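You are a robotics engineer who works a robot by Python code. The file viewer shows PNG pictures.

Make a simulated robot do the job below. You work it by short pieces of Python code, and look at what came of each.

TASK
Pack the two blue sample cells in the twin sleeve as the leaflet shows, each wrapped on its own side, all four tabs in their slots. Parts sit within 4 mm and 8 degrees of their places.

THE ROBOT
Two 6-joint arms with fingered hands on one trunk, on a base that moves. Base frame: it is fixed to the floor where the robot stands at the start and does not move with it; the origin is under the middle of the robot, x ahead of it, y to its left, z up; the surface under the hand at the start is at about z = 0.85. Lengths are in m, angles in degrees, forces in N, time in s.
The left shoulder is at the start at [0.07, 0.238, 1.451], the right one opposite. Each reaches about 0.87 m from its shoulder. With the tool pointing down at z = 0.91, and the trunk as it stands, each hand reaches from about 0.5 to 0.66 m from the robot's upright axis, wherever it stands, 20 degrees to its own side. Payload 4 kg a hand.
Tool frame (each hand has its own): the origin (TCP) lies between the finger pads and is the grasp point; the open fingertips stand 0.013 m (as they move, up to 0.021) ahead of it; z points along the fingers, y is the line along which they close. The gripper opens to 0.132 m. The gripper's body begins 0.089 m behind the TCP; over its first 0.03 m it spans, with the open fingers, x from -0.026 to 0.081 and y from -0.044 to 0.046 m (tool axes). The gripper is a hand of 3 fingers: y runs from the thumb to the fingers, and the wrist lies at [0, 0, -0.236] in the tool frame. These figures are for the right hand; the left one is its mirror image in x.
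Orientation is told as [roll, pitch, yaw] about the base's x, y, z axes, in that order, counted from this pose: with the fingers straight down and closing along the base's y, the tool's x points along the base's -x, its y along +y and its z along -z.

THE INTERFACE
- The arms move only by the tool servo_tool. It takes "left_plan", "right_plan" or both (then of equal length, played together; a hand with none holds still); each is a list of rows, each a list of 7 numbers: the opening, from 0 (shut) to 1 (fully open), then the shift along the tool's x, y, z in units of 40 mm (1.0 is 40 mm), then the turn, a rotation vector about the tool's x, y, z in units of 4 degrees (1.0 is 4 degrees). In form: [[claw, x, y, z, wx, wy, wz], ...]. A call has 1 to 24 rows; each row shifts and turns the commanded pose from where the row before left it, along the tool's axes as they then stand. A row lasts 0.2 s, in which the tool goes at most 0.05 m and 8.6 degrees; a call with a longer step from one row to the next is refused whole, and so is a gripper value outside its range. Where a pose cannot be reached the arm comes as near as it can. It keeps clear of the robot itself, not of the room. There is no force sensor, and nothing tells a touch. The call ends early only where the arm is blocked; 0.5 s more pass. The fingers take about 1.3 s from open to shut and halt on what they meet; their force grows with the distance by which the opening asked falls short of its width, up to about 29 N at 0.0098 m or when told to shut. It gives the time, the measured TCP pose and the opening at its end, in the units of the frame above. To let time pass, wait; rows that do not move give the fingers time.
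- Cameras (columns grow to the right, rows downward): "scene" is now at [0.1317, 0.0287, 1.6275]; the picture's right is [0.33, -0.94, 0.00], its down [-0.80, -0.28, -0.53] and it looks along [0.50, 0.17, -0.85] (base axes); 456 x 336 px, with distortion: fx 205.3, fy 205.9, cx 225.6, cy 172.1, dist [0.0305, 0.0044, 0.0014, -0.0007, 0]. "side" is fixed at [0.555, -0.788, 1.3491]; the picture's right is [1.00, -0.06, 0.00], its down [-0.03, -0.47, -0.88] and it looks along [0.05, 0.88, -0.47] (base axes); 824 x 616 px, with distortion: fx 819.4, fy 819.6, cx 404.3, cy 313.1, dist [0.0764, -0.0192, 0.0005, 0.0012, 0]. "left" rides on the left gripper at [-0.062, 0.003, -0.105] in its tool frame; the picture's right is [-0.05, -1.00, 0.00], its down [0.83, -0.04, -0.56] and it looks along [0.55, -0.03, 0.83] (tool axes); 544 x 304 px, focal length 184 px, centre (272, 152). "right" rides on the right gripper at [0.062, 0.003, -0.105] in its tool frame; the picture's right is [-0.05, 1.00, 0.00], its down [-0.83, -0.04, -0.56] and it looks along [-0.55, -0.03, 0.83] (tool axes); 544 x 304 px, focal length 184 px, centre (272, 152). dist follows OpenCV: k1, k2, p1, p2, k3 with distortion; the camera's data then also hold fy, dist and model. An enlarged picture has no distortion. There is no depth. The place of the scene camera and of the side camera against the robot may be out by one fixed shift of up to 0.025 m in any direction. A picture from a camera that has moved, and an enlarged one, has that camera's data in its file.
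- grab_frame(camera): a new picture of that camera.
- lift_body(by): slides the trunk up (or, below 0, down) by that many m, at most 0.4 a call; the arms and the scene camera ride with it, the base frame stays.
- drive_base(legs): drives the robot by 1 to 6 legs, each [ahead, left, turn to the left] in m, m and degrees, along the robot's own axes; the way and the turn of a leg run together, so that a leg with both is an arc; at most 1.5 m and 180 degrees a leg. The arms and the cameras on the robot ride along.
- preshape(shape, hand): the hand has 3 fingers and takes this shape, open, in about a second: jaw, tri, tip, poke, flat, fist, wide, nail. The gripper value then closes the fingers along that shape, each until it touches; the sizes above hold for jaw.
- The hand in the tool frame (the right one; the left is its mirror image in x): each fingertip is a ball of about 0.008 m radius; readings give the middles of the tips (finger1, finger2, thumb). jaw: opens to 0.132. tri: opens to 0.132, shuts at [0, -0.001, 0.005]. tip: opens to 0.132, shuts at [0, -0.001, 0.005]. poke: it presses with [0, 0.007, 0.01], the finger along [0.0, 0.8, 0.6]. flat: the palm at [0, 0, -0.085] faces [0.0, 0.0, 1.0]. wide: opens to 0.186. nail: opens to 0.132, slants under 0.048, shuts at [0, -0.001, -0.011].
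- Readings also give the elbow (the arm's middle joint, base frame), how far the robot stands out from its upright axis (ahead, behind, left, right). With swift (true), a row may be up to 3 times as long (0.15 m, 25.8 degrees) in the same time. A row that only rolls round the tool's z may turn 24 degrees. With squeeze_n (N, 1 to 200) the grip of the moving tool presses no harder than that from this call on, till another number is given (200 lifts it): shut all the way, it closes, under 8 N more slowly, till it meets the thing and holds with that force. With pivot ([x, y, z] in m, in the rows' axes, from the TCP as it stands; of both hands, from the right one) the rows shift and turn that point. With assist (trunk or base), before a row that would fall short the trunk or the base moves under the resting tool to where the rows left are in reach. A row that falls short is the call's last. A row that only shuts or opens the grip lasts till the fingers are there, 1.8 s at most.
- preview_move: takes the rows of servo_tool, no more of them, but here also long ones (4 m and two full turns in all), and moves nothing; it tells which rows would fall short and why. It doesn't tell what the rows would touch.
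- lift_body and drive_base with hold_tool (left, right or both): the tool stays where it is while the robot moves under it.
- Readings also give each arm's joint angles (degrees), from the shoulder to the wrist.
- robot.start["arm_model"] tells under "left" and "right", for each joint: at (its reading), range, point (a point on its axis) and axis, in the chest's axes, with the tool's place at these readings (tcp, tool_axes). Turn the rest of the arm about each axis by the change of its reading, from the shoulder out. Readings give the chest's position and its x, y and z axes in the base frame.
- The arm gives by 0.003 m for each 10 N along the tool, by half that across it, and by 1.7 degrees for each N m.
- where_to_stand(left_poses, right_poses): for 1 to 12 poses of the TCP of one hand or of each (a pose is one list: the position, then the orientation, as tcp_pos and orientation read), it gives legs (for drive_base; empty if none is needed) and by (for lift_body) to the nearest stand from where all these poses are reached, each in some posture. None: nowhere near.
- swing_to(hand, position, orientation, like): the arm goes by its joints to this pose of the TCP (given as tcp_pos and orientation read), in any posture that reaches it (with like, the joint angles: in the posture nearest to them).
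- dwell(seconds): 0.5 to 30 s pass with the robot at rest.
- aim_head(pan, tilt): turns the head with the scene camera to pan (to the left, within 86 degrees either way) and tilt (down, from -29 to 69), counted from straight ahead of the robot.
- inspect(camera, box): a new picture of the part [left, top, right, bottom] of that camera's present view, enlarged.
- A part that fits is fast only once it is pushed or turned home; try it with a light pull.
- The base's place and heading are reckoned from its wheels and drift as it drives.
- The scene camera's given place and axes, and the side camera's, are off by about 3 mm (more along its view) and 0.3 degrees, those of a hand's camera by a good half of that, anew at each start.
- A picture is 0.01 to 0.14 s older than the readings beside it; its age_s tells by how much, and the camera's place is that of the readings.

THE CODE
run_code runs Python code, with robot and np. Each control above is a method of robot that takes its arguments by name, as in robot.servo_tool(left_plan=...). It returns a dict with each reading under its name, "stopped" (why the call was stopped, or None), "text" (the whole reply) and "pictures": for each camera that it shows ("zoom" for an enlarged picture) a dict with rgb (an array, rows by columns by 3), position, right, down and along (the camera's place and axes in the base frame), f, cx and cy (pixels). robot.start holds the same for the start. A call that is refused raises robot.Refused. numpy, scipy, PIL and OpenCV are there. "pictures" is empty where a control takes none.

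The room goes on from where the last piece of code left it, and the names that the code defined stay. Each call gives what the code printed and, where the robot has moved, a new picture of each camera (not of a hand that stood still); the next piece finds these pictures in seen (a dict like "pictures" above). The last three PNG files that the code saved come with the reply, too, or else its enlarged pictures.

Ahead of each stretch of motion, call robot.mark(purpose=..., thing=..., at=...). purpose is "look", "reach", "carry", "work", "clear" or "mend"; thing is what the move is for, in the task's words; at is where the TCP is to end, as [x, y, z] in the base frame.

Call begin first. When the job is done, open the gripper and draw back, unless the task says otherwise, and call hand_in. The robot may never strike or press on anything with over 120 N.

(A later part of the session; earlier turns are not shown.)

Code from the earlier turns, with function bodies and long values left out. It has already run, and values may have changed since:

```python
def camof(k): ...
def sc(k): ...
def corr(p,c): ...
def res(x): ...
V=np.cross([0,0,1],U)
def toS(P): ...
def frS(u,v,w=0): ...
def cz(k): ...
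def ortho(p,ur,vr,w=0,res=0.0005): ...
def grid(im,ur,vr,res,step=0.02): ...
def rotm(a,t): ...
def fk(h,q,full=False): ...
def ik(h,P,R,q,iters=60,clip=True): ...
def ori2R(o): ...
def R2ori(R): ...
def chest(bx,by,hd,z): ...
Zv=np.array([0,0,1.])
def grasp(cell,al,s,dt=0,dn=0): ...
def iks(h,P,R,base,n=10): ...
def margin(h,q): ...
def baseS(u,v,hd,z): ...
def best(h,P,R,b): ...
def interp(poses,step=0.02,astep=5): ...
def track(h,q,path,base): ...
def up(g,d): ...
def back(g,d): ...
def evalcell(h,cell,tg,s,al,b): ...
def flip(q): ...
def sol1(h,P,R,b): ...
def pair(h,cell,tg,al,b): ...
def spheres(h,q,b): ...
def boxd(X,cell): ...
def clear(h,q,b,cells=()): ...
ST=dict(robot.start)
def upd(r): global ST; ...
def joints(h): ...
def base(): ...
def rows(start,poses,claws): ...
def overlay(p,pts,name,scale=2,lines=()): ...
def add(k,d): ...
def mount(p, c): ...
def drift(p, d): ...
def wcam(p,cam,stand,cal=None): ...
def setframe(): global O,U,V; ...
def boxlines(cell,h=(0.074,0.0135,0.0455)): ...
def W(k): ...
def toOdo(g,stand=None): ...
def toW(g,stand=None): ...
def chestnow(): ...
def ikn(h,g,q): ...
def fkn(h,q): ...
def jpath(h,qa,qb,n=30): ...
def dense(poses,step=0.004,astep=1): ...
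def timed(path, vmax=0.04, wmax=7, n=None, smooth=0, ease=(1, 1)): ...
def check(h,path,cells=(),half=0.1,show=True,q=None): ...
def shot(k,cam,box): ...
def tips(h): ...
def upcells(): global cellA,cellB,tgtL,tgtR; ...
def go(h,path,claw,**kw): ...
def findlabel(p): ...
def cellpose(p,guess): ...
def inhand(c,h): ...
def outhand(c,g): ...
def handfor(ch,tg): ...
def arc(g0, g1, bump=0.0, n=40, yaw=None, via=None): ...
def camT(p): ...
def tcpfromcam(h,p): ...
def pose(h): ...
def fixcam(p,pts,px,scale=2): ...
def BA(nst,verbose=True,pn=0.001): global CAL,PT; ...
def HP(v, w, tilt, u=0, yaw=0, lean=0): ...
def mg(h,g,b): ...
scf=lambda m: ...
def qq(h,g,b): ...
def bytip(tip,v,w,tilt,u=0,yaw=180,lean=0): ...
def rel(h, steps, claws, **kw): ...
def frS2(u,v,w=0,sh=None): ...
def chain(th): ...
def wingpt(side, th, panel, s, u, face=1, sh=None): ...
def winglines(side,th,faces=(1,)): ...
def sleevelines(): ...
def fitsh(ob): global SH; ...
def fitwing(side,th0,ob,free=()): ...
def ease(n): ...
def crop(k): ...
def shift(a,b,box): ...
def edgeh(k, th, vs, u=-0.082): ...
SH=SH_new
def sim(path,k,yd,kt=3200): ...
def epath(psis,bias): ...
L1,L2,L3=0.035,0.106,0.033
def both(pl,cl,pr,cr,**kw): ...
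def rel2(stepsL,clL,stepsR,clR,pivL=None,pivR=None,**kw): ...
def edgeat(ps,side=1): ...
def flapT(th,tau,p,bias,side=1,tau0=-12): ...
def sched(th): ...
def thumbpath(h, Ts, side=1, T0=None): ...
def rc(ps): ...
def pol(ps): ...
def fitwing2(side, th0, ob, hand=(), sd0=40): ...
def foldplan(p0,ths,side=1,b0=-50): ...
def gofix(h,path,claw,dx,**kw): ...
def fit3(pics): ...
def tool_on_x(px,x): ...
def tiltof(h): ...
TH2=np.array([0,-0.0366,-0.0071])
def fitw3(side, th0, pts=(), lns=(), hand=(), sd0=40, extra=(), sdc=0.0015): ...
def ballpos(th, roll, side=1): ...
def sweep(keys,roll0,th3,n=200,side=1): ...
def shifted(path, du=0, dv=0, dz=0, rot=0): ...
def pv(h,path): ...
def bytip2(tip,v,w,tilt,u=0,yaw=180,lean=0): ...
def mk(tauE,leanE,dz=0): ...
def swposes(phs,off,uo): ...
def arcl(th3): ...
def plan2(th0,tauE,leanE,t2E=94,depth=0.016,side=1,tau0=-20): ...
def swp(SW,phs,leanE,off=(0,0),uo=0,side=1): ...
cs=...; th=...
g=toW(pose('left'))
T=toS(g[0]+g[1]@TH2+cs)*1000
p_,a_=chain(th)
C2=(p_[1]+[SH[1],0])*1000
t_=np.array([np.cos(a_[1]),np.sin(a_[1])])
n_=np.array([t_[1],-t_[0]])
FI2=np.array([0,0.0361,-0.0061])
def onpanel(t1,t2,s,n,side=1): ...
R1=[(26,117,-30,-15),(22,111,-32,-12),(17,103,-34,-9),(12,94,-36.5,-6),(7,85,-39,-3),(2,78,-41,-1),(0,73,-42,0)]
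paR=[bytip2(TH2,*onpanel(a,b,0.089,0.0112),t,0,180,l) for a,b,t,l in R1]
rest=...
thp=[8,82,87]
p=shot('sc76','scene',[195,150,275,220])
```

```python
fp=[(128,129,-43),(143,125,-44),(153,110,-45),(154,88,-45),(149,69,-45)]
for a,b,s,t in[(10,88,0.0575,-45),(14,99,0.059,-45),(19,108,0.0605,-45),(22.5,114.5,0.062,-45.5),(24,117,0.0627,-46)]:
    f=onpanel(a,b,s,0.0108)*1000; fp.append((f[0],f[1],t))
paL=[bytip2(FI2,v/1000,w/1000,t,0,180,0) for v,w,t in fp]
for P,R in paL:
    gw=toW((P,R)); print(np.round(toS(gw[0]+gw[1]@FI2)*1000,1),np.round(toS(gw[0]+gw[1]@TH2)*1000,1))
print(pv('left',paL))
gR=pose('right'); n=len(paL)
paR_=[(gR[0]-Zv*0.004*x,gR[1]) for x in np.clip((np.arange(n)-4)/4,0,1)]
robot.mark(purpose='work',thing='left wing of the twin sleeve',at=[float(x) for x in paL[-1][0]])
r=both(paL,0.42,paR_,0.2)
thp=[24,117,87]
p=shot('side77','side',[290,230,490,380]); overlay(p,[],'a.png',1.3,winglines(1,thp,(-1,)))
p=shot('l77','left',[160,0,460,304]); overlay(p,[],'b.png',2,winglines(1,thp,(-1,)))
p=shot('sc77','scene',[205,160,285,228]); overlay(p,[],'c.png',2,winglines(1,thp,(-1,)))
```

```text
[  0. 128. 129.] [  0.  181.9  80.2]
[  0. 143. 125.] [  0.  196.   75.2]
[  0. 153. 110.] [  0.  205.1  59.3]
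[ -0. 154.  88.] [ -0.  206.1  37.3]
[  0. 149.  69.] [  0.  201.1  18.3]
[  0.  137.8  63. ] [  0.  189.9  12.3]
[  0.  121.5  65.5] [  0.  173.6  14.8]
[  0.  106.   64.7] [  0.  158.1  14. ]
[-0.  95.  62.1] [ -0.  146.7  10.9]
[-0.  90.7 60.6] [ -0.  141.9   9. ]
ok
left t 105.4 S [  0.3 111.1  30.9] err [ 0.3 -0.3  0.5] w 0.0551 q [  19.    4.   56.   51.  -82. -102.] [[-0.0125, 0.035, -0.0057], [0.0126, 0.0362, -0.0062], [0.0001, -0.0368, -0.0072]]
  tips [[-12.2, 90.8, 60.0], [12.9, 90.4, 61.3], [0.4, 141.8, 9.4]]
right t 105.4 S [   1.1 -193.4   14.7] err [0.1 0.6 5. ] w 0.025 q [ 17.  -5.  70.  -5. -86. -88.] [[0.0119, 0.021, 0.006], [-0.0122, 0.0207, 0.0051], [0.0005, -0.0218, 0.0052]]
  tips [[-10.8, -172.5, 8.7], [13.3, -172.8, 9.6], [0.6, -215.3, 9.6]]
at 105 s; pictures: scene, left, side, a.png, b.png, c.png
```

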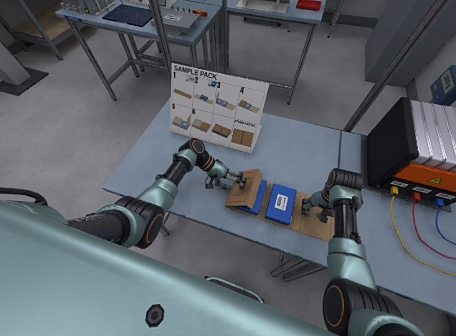

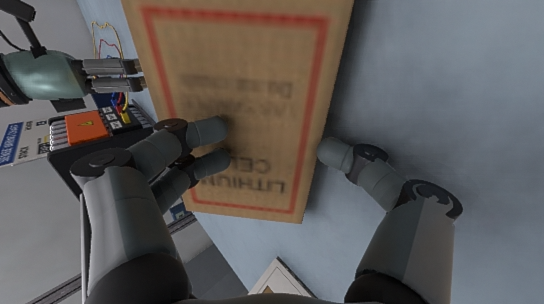

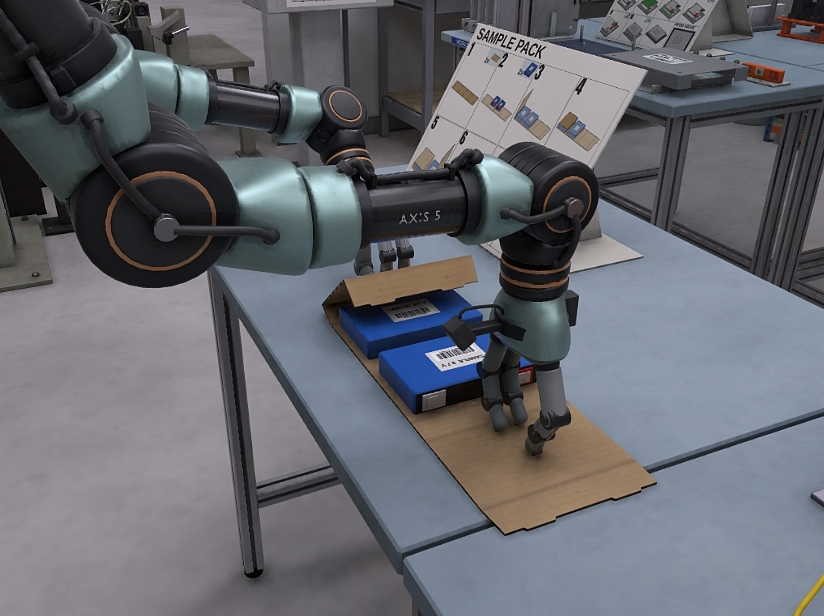

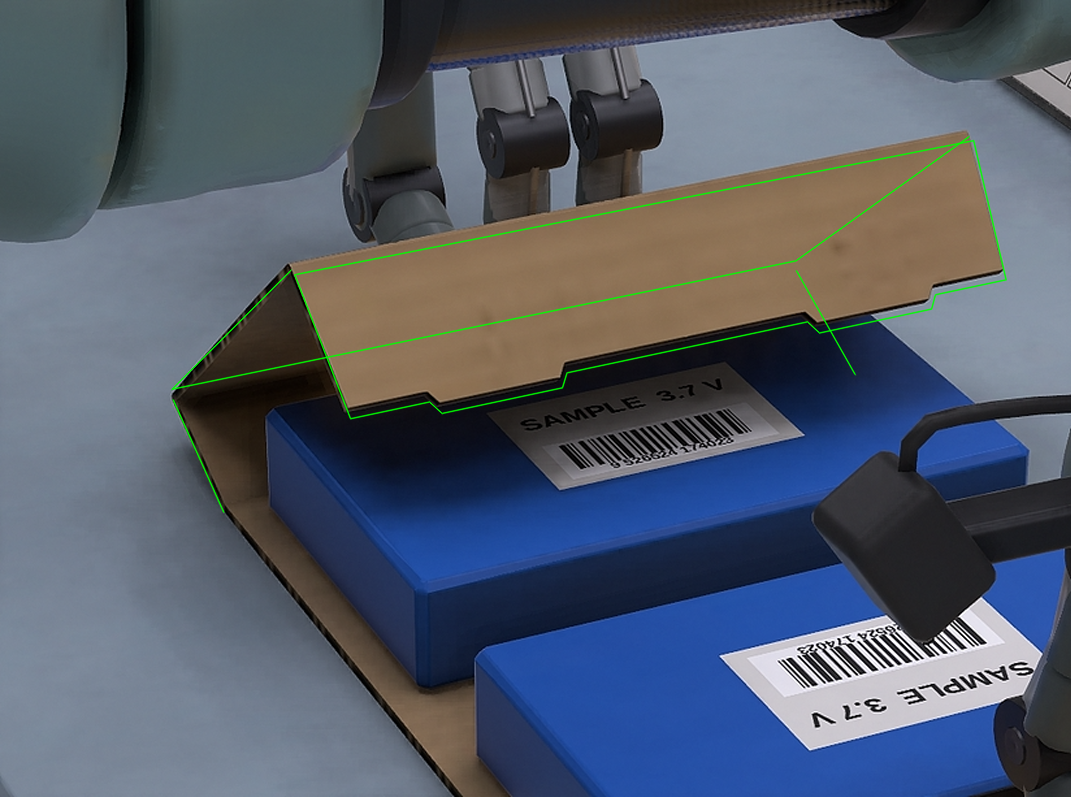

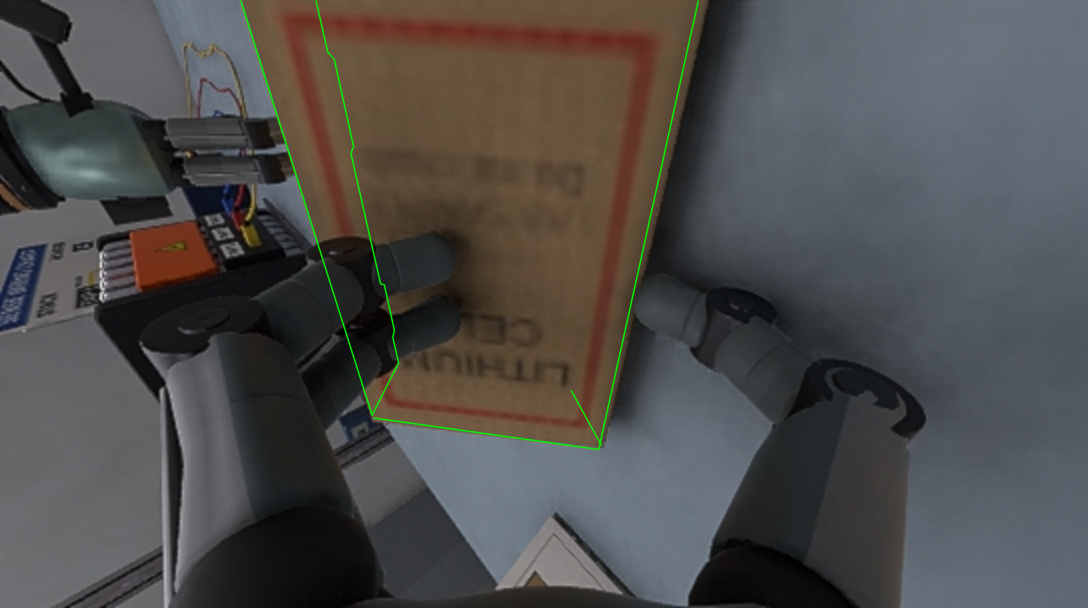

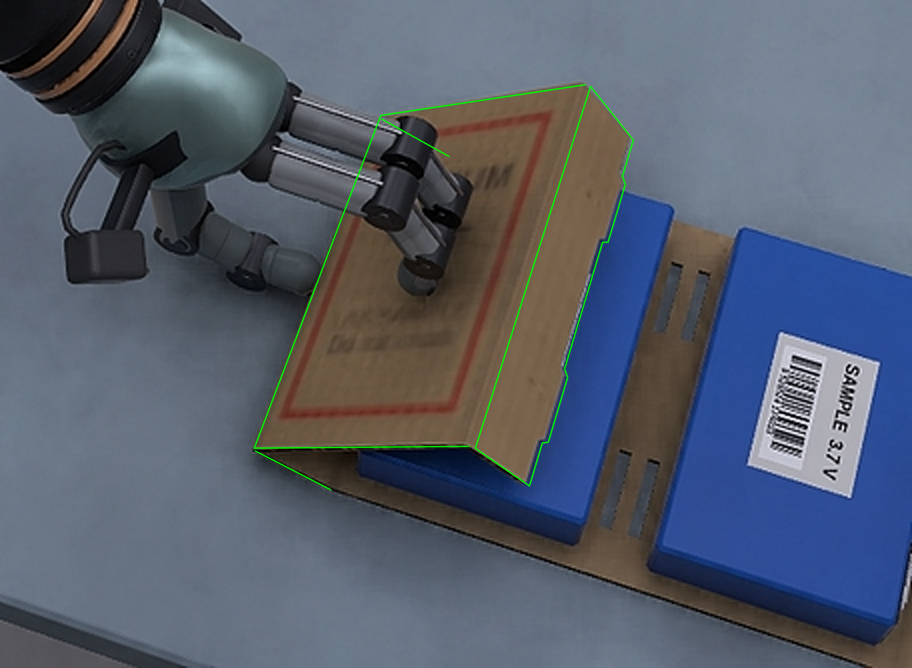

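```python
th,cs=fitw3(1,[22,117,87],[('side77',(2,L2,-0.082,-1),(288,265)),('side77',(3,L3,-0.079,-1),(349,409)),('side77',(2,L2,0.082,-1),(966,131)),('side77',(3,L3,0.079,-1),(1002,270)),('side77',(2,0,-0.082,-1),(172,394)),
  ('l77',(2,0,0.082,-1),(603,448)),('l77',(2,L2,0.082,-1),(375,421))],[('l77',(2,0,-0.03,-1),(2,0,0.08,-1),(707,0)),('l77',(2,L2,-0.03,-1),(2,L2,0.08,-1),(241,0))],hand=('l77',))
g=toW(pose('left')); T=toS(g[0]+g[1]@TH2+cs)*1000; F=toS(g[0]+g[1]@FI2+cs)*1000
p_,a_=chain(th); C2=(p_[1]+[SH[1],0])*1000; t_=np.array([np.cos(a_[1]),np.sin(a_[1])]); n_=np.array([t_[1],-t_[0]])
d=T[1:]-C2
print('thumb',T,'rel C2',d,np.linalg.norm(d),np.degrees(np.arctan2(d[1],d[0])),'finger s',(F[1:]-C2)@t_,'n',(F[1:]-C2)@n_,'tilt',tiltof('left'))
p=shot('l78','left',[270,100,400,210]); pc=corr(p,np.r_[cs,0,0,0])
overlay(pc,[g[0]+g[1]@TH2+cs],'b.png',2,winglines(1,th,(-1,)))
```

```text
th [ 21.4 118.2  85.6] sd [0.6 0.5 1. ] rms 0.5 chain [[112.0, -1.5], [144.6, 11.3], [63.8, 80.0], [40.6, 56.6]] tab [38.5 54.4] cam [ 0.8 -0.5 -0.1] [0.8 0.4 0.4]
  res [-0.5 -0.8 -0.4  0.3 -1.1 -0.1  1.3  0.7 -0.4 -0.2 -0.1  0.2 -0.3  0.2 -0.2  0.4]
thumb [  1.0773 141.111    9.3838] rel C2 [ 7.8888 -1.9074] 8.116114354189042 -13.592739086183336 finger s 65.20410987097668 n 9.780086363448568 tilt -46.00564502380892
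at 105 s; pictures: b.png
```

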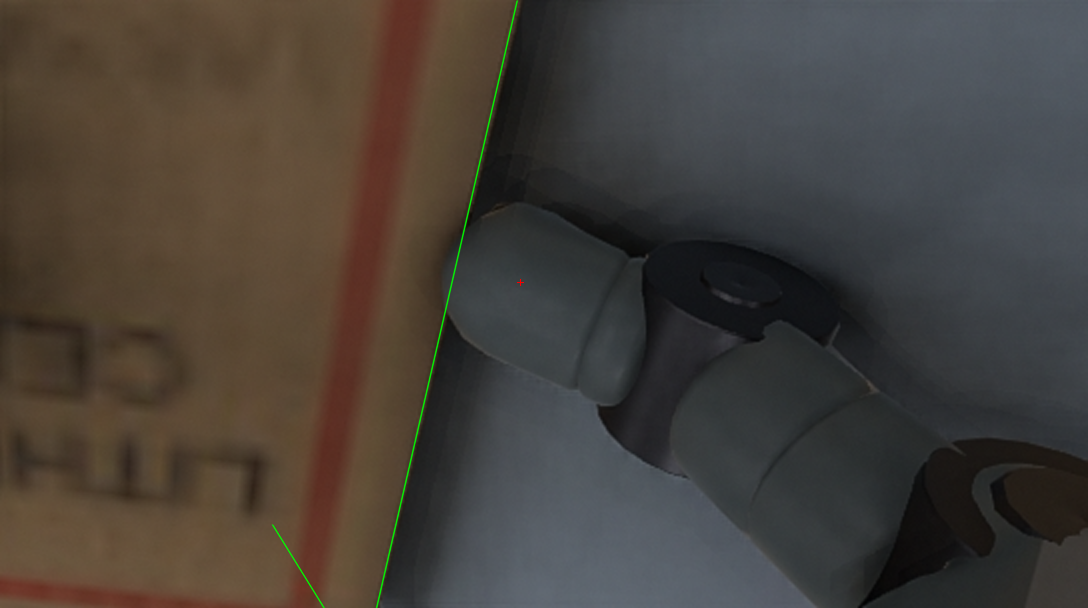

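```python
FA=[np.array([-0.012,0.0361,-0.0061]),np.array([0.012,0.0361,-0.0061])]
from scipy.optimize import brentq
def grip2(t1,t2,a,nt,lean,nf=0.0099,side=1,uo=0,bias=0,off=(0,0)):
    # thumb centre a along the wall and nt off its mid-plane; the nearer finger nf off the top panel's mid-plane
    p,an=chain([t1,t2,0]); sh=np.array([side*SH[1],0]); t=np.array([np.cos(an[0]),np.sin(an[0])]); n=np.array([t[1],-t[0]])
    T=p[0]+sh+a*t+nt*n; n2=np.array([np.sin(an[1]),-np.cos(an[1])]); yaw=180 if side>0 else 0
    def f(tau):
        P,R=HP(side*T[0],T[1],side*tau,uo,yaw,lean)
        return min(((toS(P+R@(x-TH2))[1:]*[side,1])-p[1]-sh)@n2 for x in FA)-nf
    tau=brentq(f,-80,20); T=T-bias*n+off
    return bytip2(TH2,side*T[0],T[1],side*tau,uo,yaw,lean),tau,T
def tabat(th):
    p,a=chain(th); return (p[3]+0.003*np.array([np.cos(a[2]),np.sin(a[2])]))*1000
offL=-np.array([cs@V,cs[2]]); uoL=toS(g[0]+g[1]@TH2)[0]
K=[(22.5,117,.0400,.0066,0,0),(26,113.5,.0378,.0088,0,.0003),(31,109,.0355,.0096,0,.0006),(38,102.5,.0335,.0096,0,.0009),(46,96.5,.0325,.0096,-2,.0011),(54,93,.032,.0096,-5,.0013),(61,91.5,.0315,.0096,-8,.0014),(66,91.5,.0315,.0096,-10,.0015),(68,91.5,.0315,.0096,-11,.0015)]
paL=[]
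for t1,t2,a,nt,le,b in K:
    gg,tau,T_=grip2(t1,t2,a,nt,le,uo=uoL,bias=b,off=offL); paL.append(gg); print(t1,t2,'tau',round(tau,1),'T',np.round(T_*1000,1),'tab',np.round(tabat([t1,t2,86.5]),1))
e=grip2(87,93.5,.0315,.0096,-13,uo=uoL,bias=.0015,off=offL); print(e[1:],pv('left',paL+[e[0]]),pv('left',paL+[(e[0][0]-0.004*V-0.008*Zv,e[0][1])]))
```

```text
22.5 117 tau -48.0 T [140.6   7.8] tab [38.7 54.8]
26 113.5 tau -49.9 T [138.8   7.5] tab [37.8 56.8]
31 109 tau -50.7 T [136.2   9.2] tab [36.  58.5]
38 102.5 tau -50.9 T [132.9  12.4] tab [33.2 61.1]
46 96.5 tau -49.3 T [129.8  16.1] tab [28.6 61. ]
54 93 tau -45.2 T [126.7  19.6] tab [22.3 55.6]
61 91.5 tau -40.4 T [123.6  22.2] tab [16.4 47.2]
66 91.5 tau -35.7 T [121.4  24.1] tab [12.5 38.7]
68 91.5 tau -33.9 T [120.5  24.8] tab [11.2 35.2]
(-13.465086542828487, array([0.1109, 0.0296])) ok ok
at 105 s; pictures: scene, side
```

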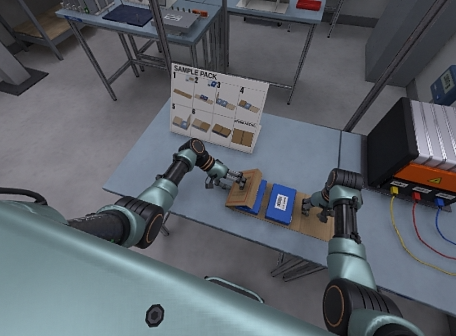

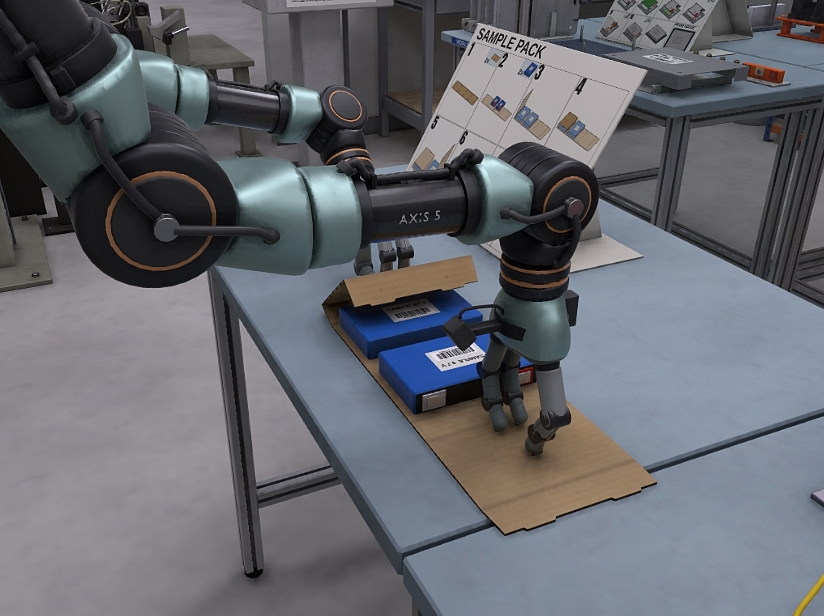

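```python
def grip3(t1,t2,beta0,tau0,lean,bc,bp,nf=0.0099,side=1,uo=0,off=(0,0),rb=0.008):
    # pad rolls without slip on the wall's outer top edge; bc, bp: preload along and across the wall
    p,an=chain([t1,t2,0]); sh=np.array([side*SH[1],0]); t=np.array([np.cos(an[0]),np.sin(an[0])]); n=np.array([t[1],-t[0]])
    E1=p[1]+sh+0.0015*n; n2=np.array([np.sin(an[1]),-np.cos(an[1])]); yaw=180 if side>0 else 0
    def Tof(tau):
        b=np.radians(beta0+tau-tau0); d=b-(an[0]-np.pi/2)
        return E1+rb*np.array([np.cos(b),np.sin(b)]) if d>0 else E1+rb*n+rb*d*t
    def f(tau):
        T=Tof(tau); P,R=HP(side*T[0],T[1],side*tau,uo,yaw,lean)
        return min(((toS(P+R@(x-TH2))[1:]*[side,1])-p[1]-sh)@n2 for x in FA)-nf
    tau=brentq(f,-80,20); T=Tof(tau)-bp*n-bc*t+off
    return bytip2(TH2,side*T[0],T[1],side*tau,uo,yaw,lean),tau,T
K=[(21.4,118.6,0,-.0003,0),(23.5,117.5,0,.0012,.0003),(28,113.5,0,.0015,.0006),(34,108,0,.0015,.0009),(41,101.5,0,.0015,.0012),(48,96,-2,.0015,.0014),(55,92.5,-5,.0015,.0016),(61,91.5,-8,.0015,.0017),(66,91.5,-10.5,.0015,.0018),(68,91.5,-11.5,.0015,.0018)]
paL=[]
for t1,t2,le,bc,bp in K:
    gg,tau,T_=grip3(t1,t2,-18,-46,le,bc,bp,uo=uoL,off=offL); paL.append(gg); print(t1,t2,'tau',round(tau,1),'T',np.round(T_*1000,1),'tab',np.round(tabat([t1,t2,86.5]),1))
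e=grip3(87,93.5,-18,-46,-15,.0015,.002,uo=uoL,off=offL); ok=pv('left',paL+[e[0]]); print(e[1:],ok,pv('left',paL+[(e[0][0]-0.004*V-0.008*Zv,e[0][1])]))
```

```text
21.4 118.6 tau -46.9 T [142.1   7.5] tab [38.6 53.3]
23.5 117.5 tau -45.9 T [140.2   8.5] tab [37.4 52.6]
28 113.5 tau -45.3 T [138.8  11.2] tab [35.9 54.2]
34 108 tau -44.7 T [136.9  14.5] tab [33.6 56.4]
41 101.5 tau -44.0 T [134.3  18.1] tab [30.7 58.8]
48 96 tau -42.8 T [131.4  21.4] tab [26.8 59. ]
55 92.5 tau -39.7 T [128.1  24.5] tab [21.5 55. ]
61 91.5 tau -35.3 T [125.1  27. ] tab [16.4 47.2]
66 91.5 tau -30.7 T [122.5  28.9] tab [12.5 38.7]
68 91.5 tau -28.9 T [121.4  29.6] tab [11.2 35.2]
(-8.531676091285414, array([0.1099, 0.0347])) ok ok
at 105 s; pictures: scene, side
```

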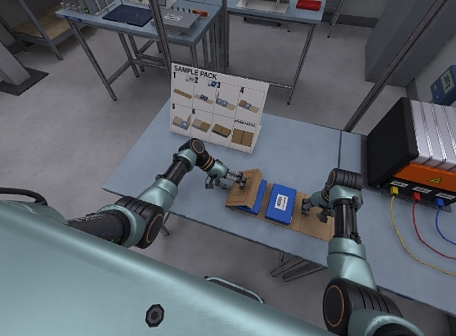

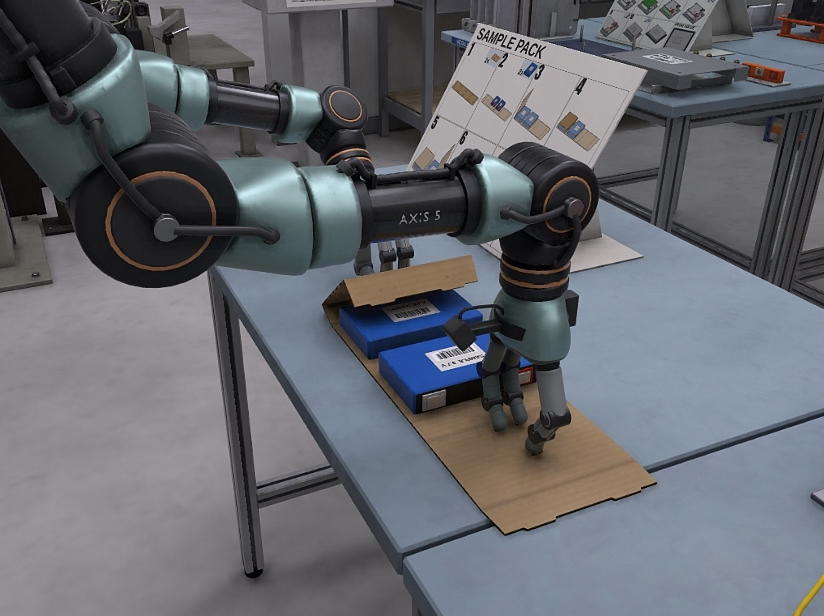

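```python
paL=[grip3(t1,t2,-18,-46,le,bc+(0.0004 if bc>0 else 0),bp,uo=uoL,off=offL)[0] for t1,t2,le,bc,bp in K]
robot.mark(purpose='work',thing='left wing of the twin sleeve',at=[float(x) for x in paL[-1][0]])
r=go('left',paL,0.42); print(ST['left_fingertips'])
thp=[68,91.5,86.5]
p=shot('side79','side',[300,240,500,390]); overlay(p,[],'a.png',1.3,winglines(1,thp,(-1,)))
p=shot('l79','left',[100,0,460,304]); overlay(p,[],'b.png',2,winglines(1,thp,(-1,)))
p=shot('sc79','scene',[215,165,285,225]); overlay(p,[],'c.png',2,winglines(1,thp,(-1,)))
```

```text
left t 108.0 S [-2.4 85.8 40.2] err [-1.3 -0.1 -0.7] [ 0.3 -0.1 -0.1] w 0.0551 q [ 27.  -5.  54.  24. -92. -92.]
  tips [[-13.6, 58.9, 64.0], [10.9, 55.0, 59.6], [-0.4, 119.1, 30.5]]
[[-0.0125, 0.035, -0.0057], [0.0127, 0.0362, -0.0049], [0.0004, -0.0339, -0.0076]]
at 108 s; pictures: scene, left, side, a.png, b.png, c.png
```

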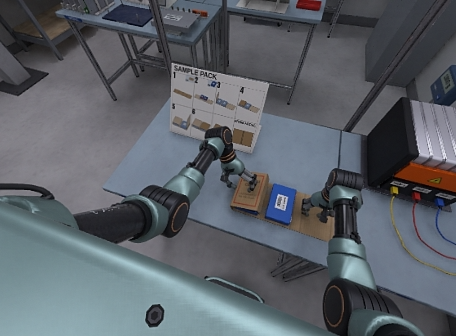

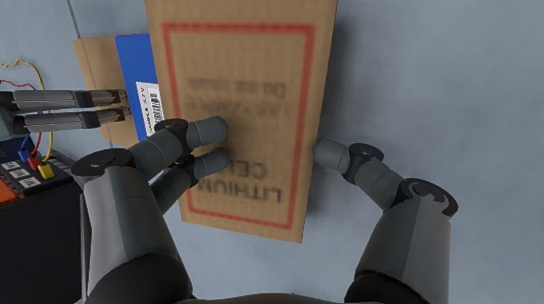

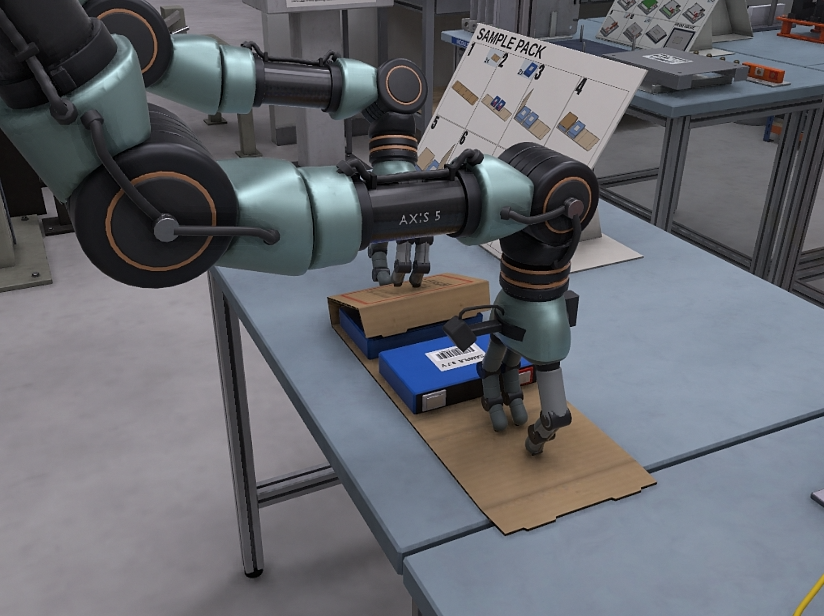

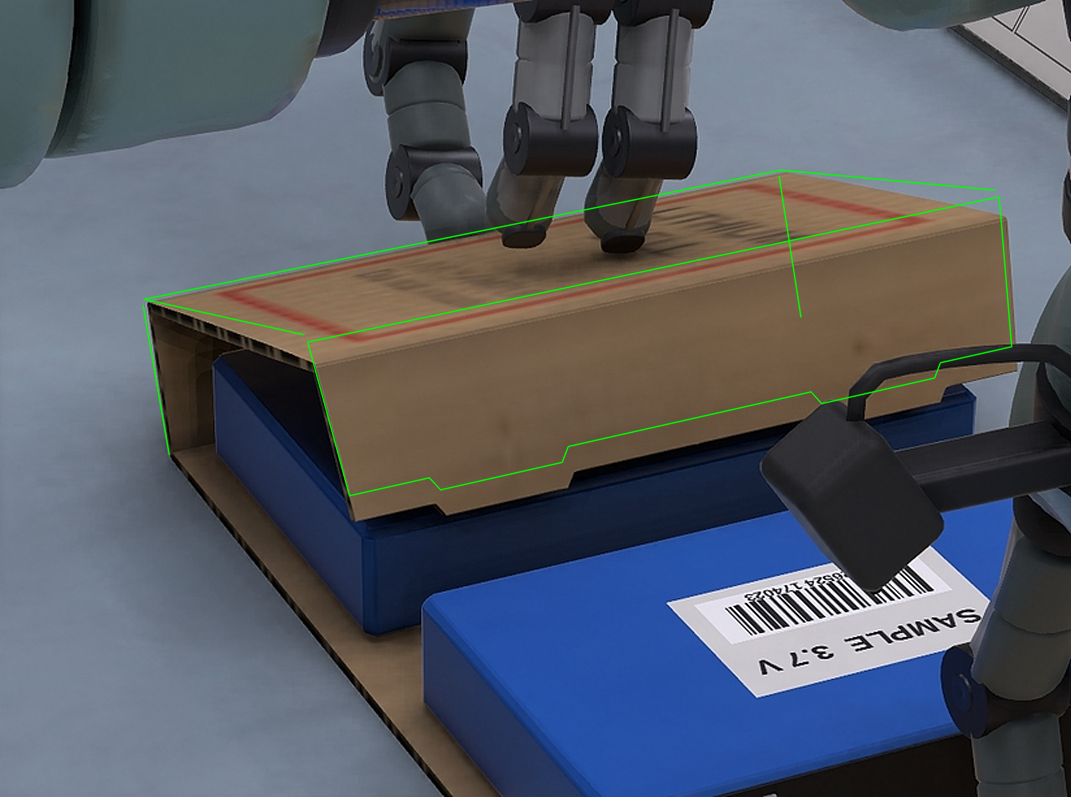

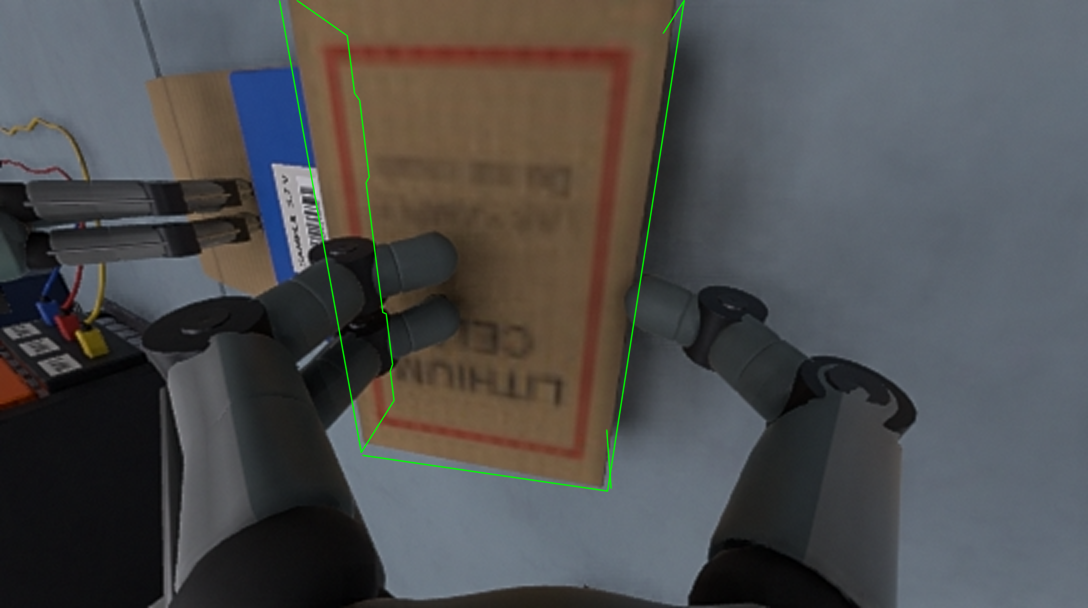

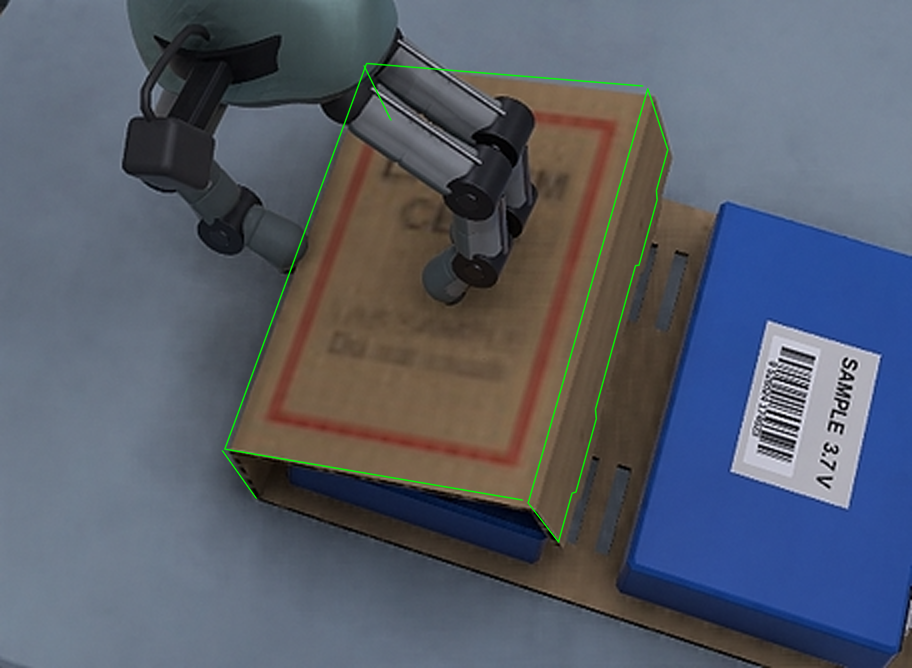

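```python
def report(th,cs,h='left',side=1):
    g=toW(pose(h)); T=toS(g[0]+g[1]@TH2+cs)*1000; Fs=[toS(g[0]+g[1]@x+cs)*1000 for x in FA]
    p_,a_=chain(th); sh=np.array([side*SH[1],0]); C2=(p_[1]+sh)*1000; Cc=(p_[0]+sh)*1000
    tv=lambda x:np.array([np.cos(x),np.sin(x)]); nv=lambda x:np.array([np.sin(x),-np.cos(x)]); m=np.array([side,1])
    print('thumb',np.round(T,1),'a,n',np.round([(T[1:]*m-Cc)@tv(a_[0]),(T[1:]*m-Cc)@nv(a_[0])],1),'fingers s,n',[np.round([(F[1:]*m-C2)@tv(a_[1]),(F[1:]*m-C2)@nv(a_[1])],1) for F in Fs])
th,cs=fitw3(1,[68,95,86.5],[('side79',(3,0,-0.082,-1),(315,364)),('side79',(3,L3,-0.079,-1),(356,520)),('side79',(3,0,0.082,-1),(1007,220)),('side79',(3,L3,0.079,-1),(1016,371)),('side79',(2,0,-0.082,-1),(148,302)),('side79',(3,L3+.003,-0.059,-1),(447,516)),('side79',(3,L3+.003,-0.031,-1),(569,488)),
  ('l79',(2,0,0.082,-1),(604,487)),('l79',(2,L2,0.082,-1),(366,444))],[('l79',(2,0,-0.03,-1),(2,0,0.08,-1),(675,0)),('l79',(2,L2,-0.03,-1),(2,L2,0.08,-1),(290,0))],hand=('l79',))
report(th,cs)
p=shot('sc80','scene',[248,188,278,222]); overlay(p,[],'c.png',2,winglines(1,th,(-1,))+[(frS2(su*.028,sv*a),frS2(su*.062,sv*a)) for su in(-1,1) for sv in(-1,1) for a in(.0033,.0083)])
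overlay(p,[],'b.png',2)
overlay(W('side79'),[],'a.png',1.3,winglines(1,th,(-1,)))
```

```text
th [71.7 90.5 85.2] sd [0.7 0.8 1. ] rms 0.67 chain [[112.0, -1.5], [123.0, 31.7], [22.1, 64.1], [9.4, 33.6]] tab [ 8.2 30.9] cam [ 0.7 -0.1  0.9] [0.7 0.5 0.5]
  res [ 0.1  2.  -0.2  0.4  0.1  0.1  1.1 -0.7 -0.5 -1.3 -0.2 -1.  -0.5 -0.9 -0.7  0.2  0.2 -0.1  0.3 -0.1]
thumb [ -0.2 121.1  29.7] a,n [36.1  9.7] fingers s,n [array([61.4, 16. ]), array([62.4, 11.3])]
at 108 s; pictures: c.png, b.png, a.png
```

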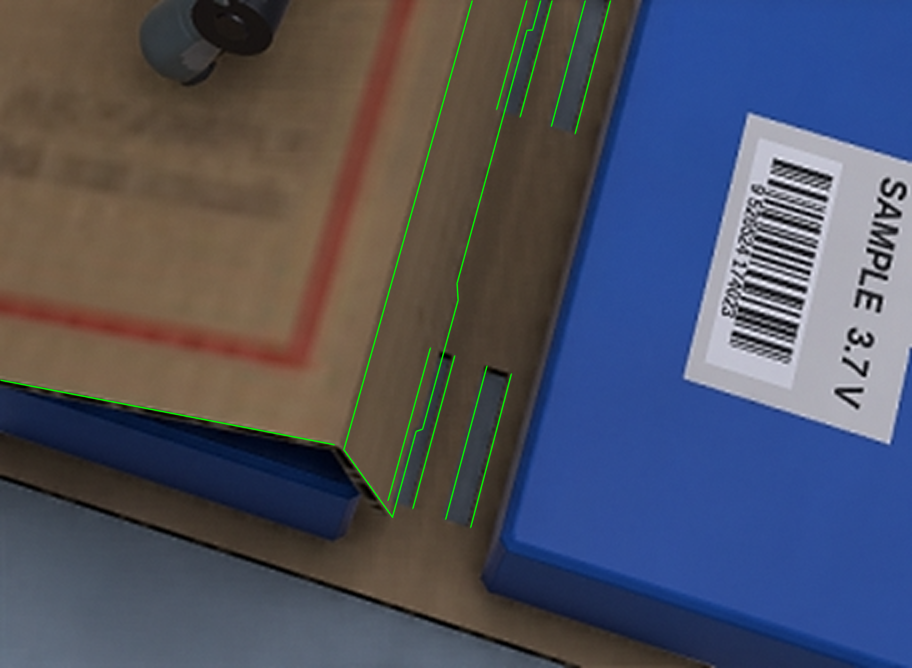

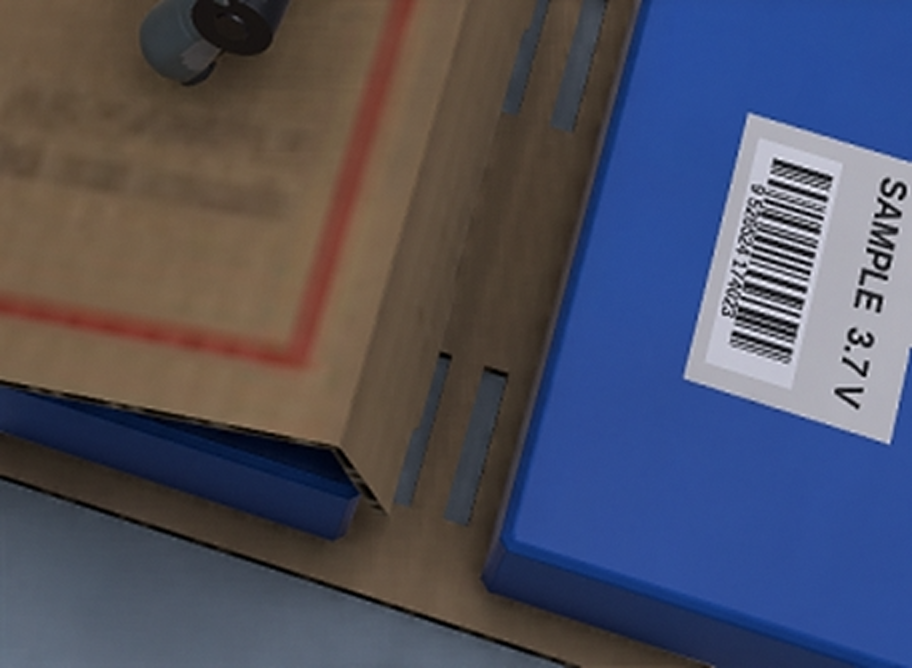

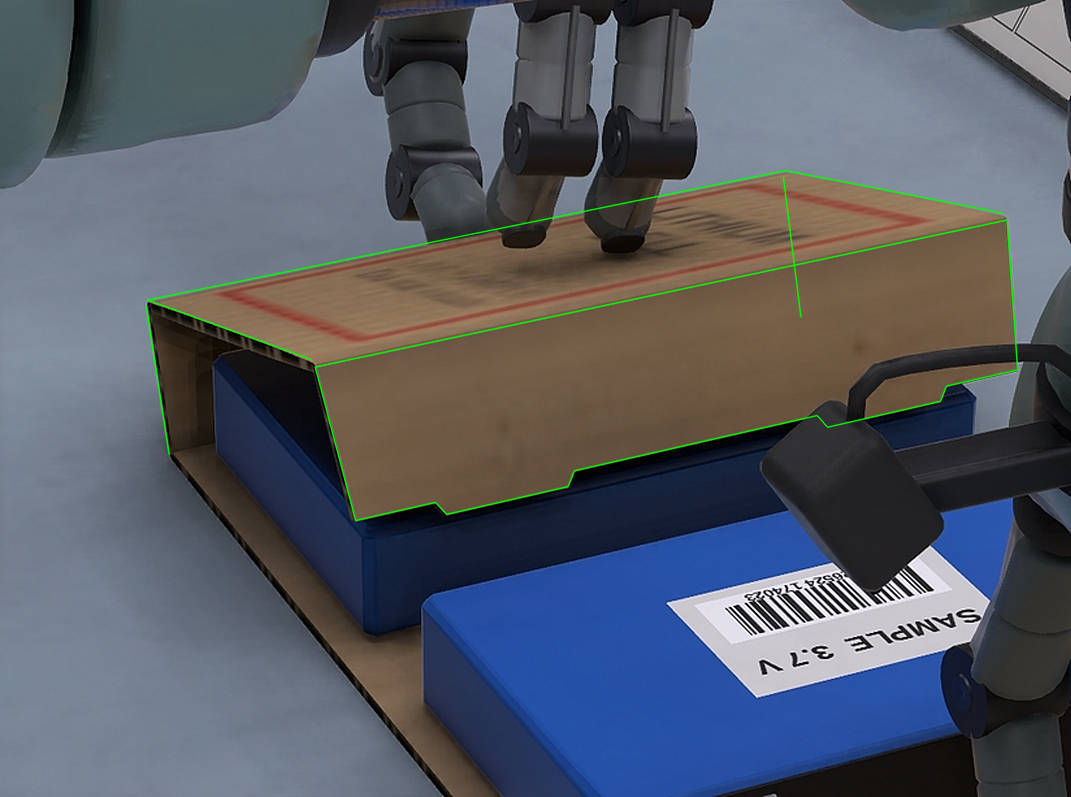

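```python
def relgrip(h,cur,tgts,side=1,beta0=-18,tau0=-46):
    # cur, tgts: (t1,t2,lean); returns poses with the same change as the model's
    g0=pose(h); m0=grip3(cur[0],cur[1],beta0,tau0,cur[2],0,0,nf=0.011,side=side)[0]; out=[]
    for t1,t2,le in tgts:
        m=grip3(t1,t2,beta0,tau0,le,0,0,nf=0.011,side=side)[0]
        R=m[1]@m0[1].T@g0[1]; T=g0[0]+g0[1]@TH2+(m[0]+m[1]@TH2)-(m0[0]+m0[1]@TH2)
        out.append((T-R@TH2,R))
    return out
tg=[(73.5,91,-12),(77,92.3,-13),(80.5,93.5,-14),(82.7,94,-14.5)]
for t in tg: print(np.round(tabat([t[0],t[1],85.2]),1))
paL=relgrip('left',(71.7,90.5,-11.5),tg); print(pv('left',paL))
robot.mark(purpose='work',thing='left tabs of the twin sleeve',at=[float(x) for x in paL[-1][0]])
r=go('left',paL,0.42); print(ST['left_fingertips'])
thp=[82.7,94,85.2]
SL=[(frS2(su*.028,sv*a),frS2(su*.062,sv*a)) for su in(-1,1) for sv in(-1,1) for a in(.0033,.0083)]
p=shot('side81','side',[315,270,415,370]); overlay(p,[],'a.png',1.3,winglines(1,thp,(-1,)))
p=shot('sc81','scene',[248,188,278,222]); overlay(p,[],'c.png',2,winglines(1,thp,(-1,))+SL); overlay(p,[],'b.png',2)
```

```text
[ 7.3 26.6]
[ 6.1 17.6]
[5.6 8.7]
[5.6 3.7]
ok
left t 109.3 S [-1.6 77.1 35.3] err [ 1.1 -0.3  0.2] [-0.4  0.2  0.2] w 0.0554 q [ 30. -11.  49.   7. -93. -86.]
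  tips [[-12.1, 45.5, 52.8], [11.7, 43.3, 47.0], [-0.9, 115.1, 30.3]]
[[-0.0125, 0.035, -0.0057], [0.0121, 0.0357, -0.0057], [-0.0005, -0.038, -0.0051]]
at 109 s; pictures: scene, left, side, a.png, c.png, b.png
```

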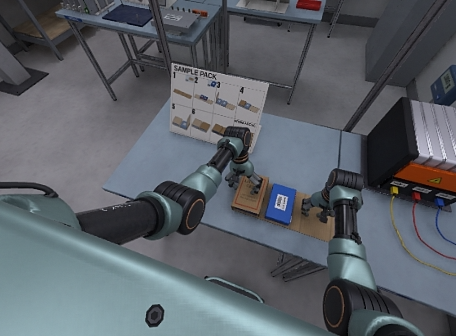

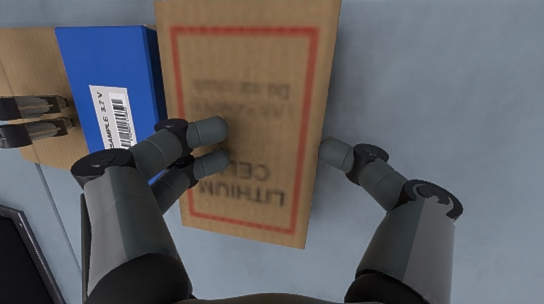

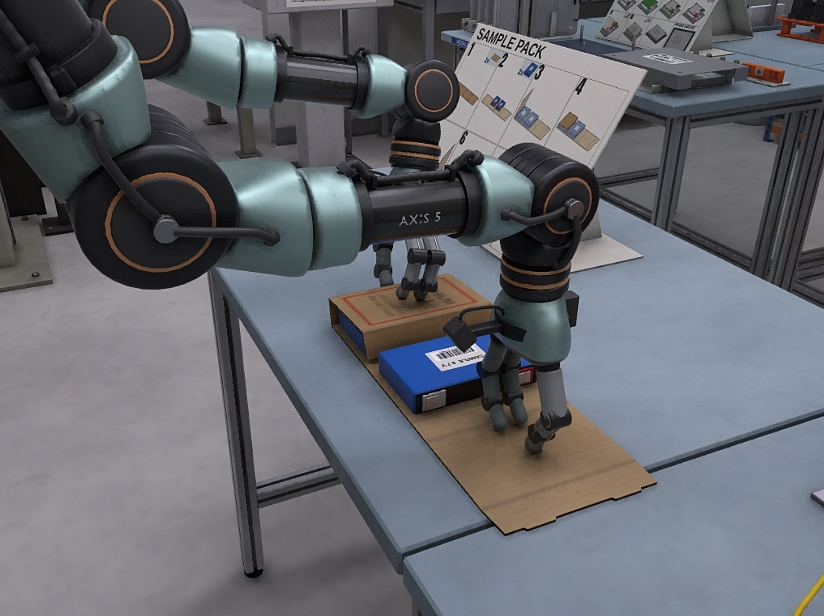

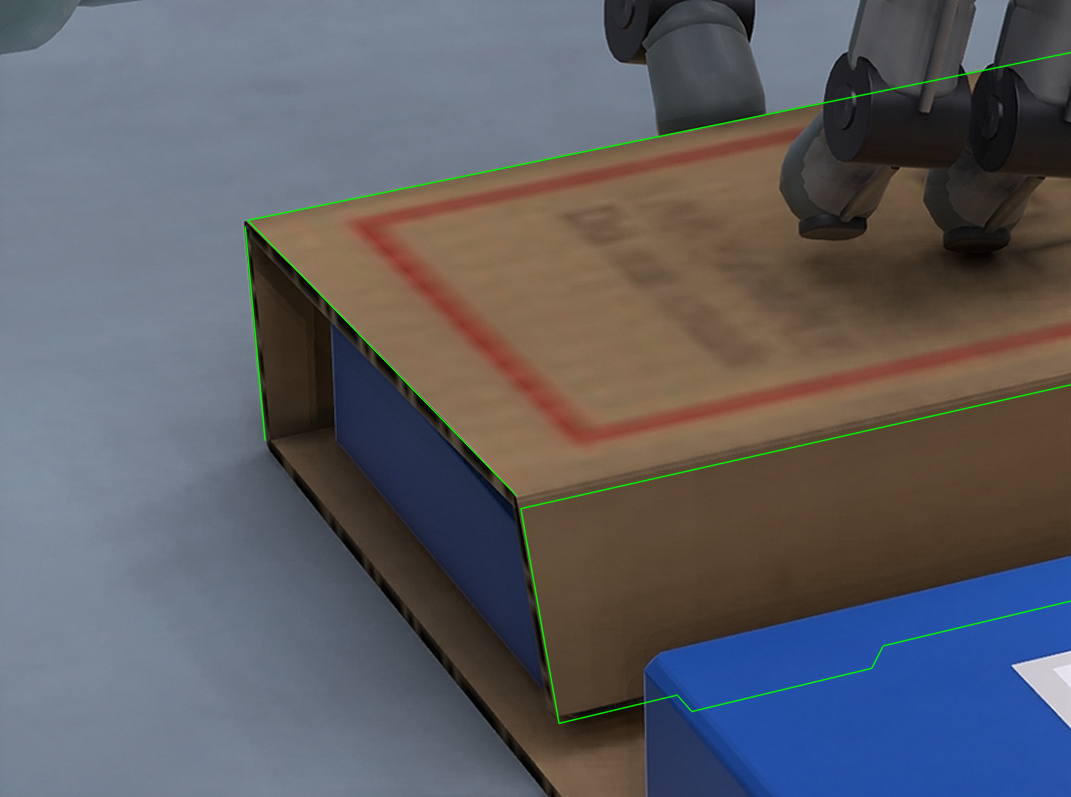

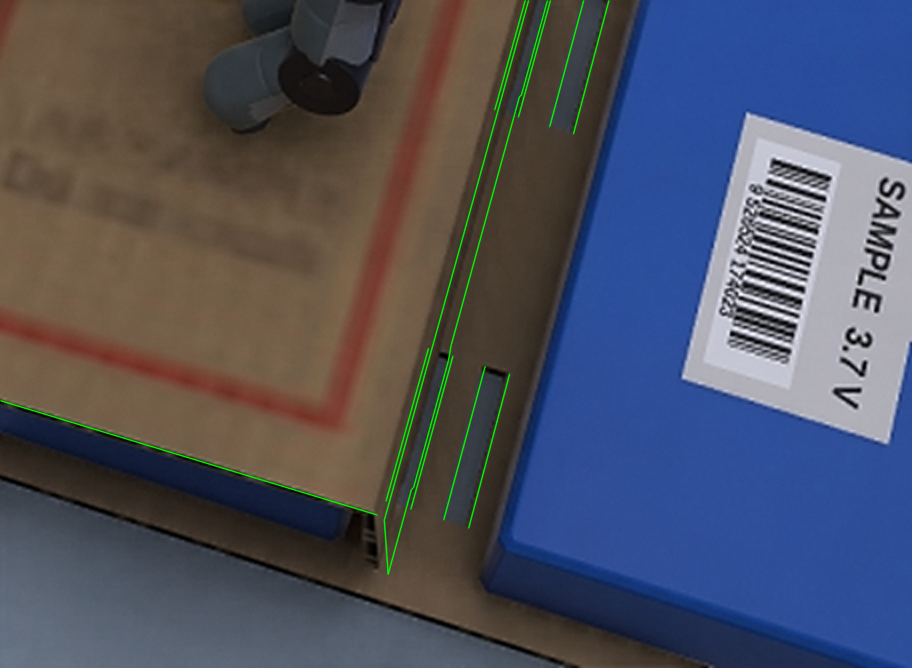

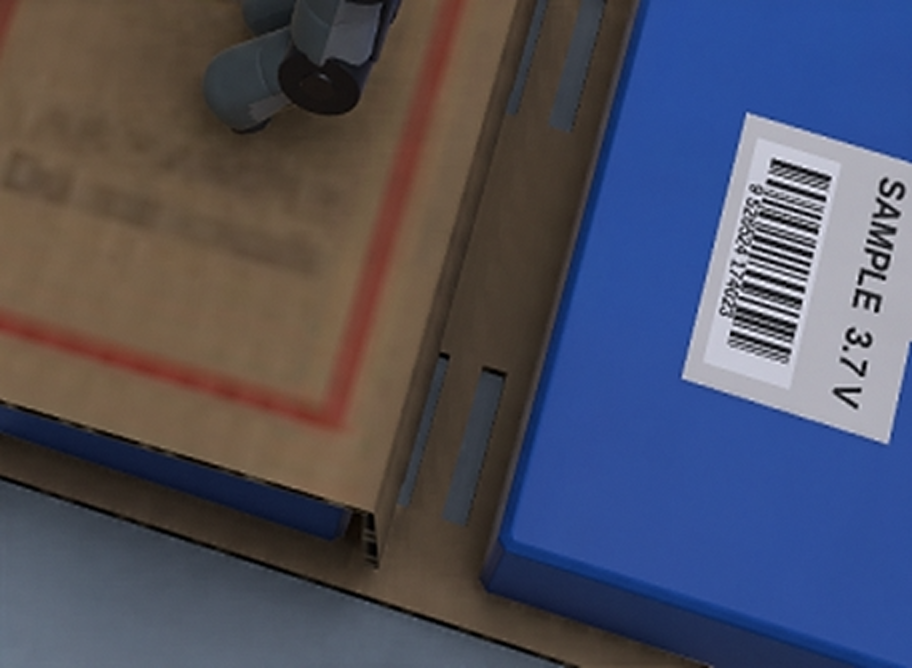

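```python
print(np.round(toS(W('sc81')['position'])*1000,1))
p=shot('sc82','scene',[254,203,270,219]); overlay(p,[],'c.png',2,winglines(1,thp,(-1,1))+SL); overlay(p,[],'b.png',2)
p=shot('side82','side',[345,320,395,370]); overlay(p,[],'a.png',1.3,winglines(1,thp,(-1,)))
```

```text
[-375.1   25.9  759.1]
at 109 s; pictures: c.png, b.png, a.png
```

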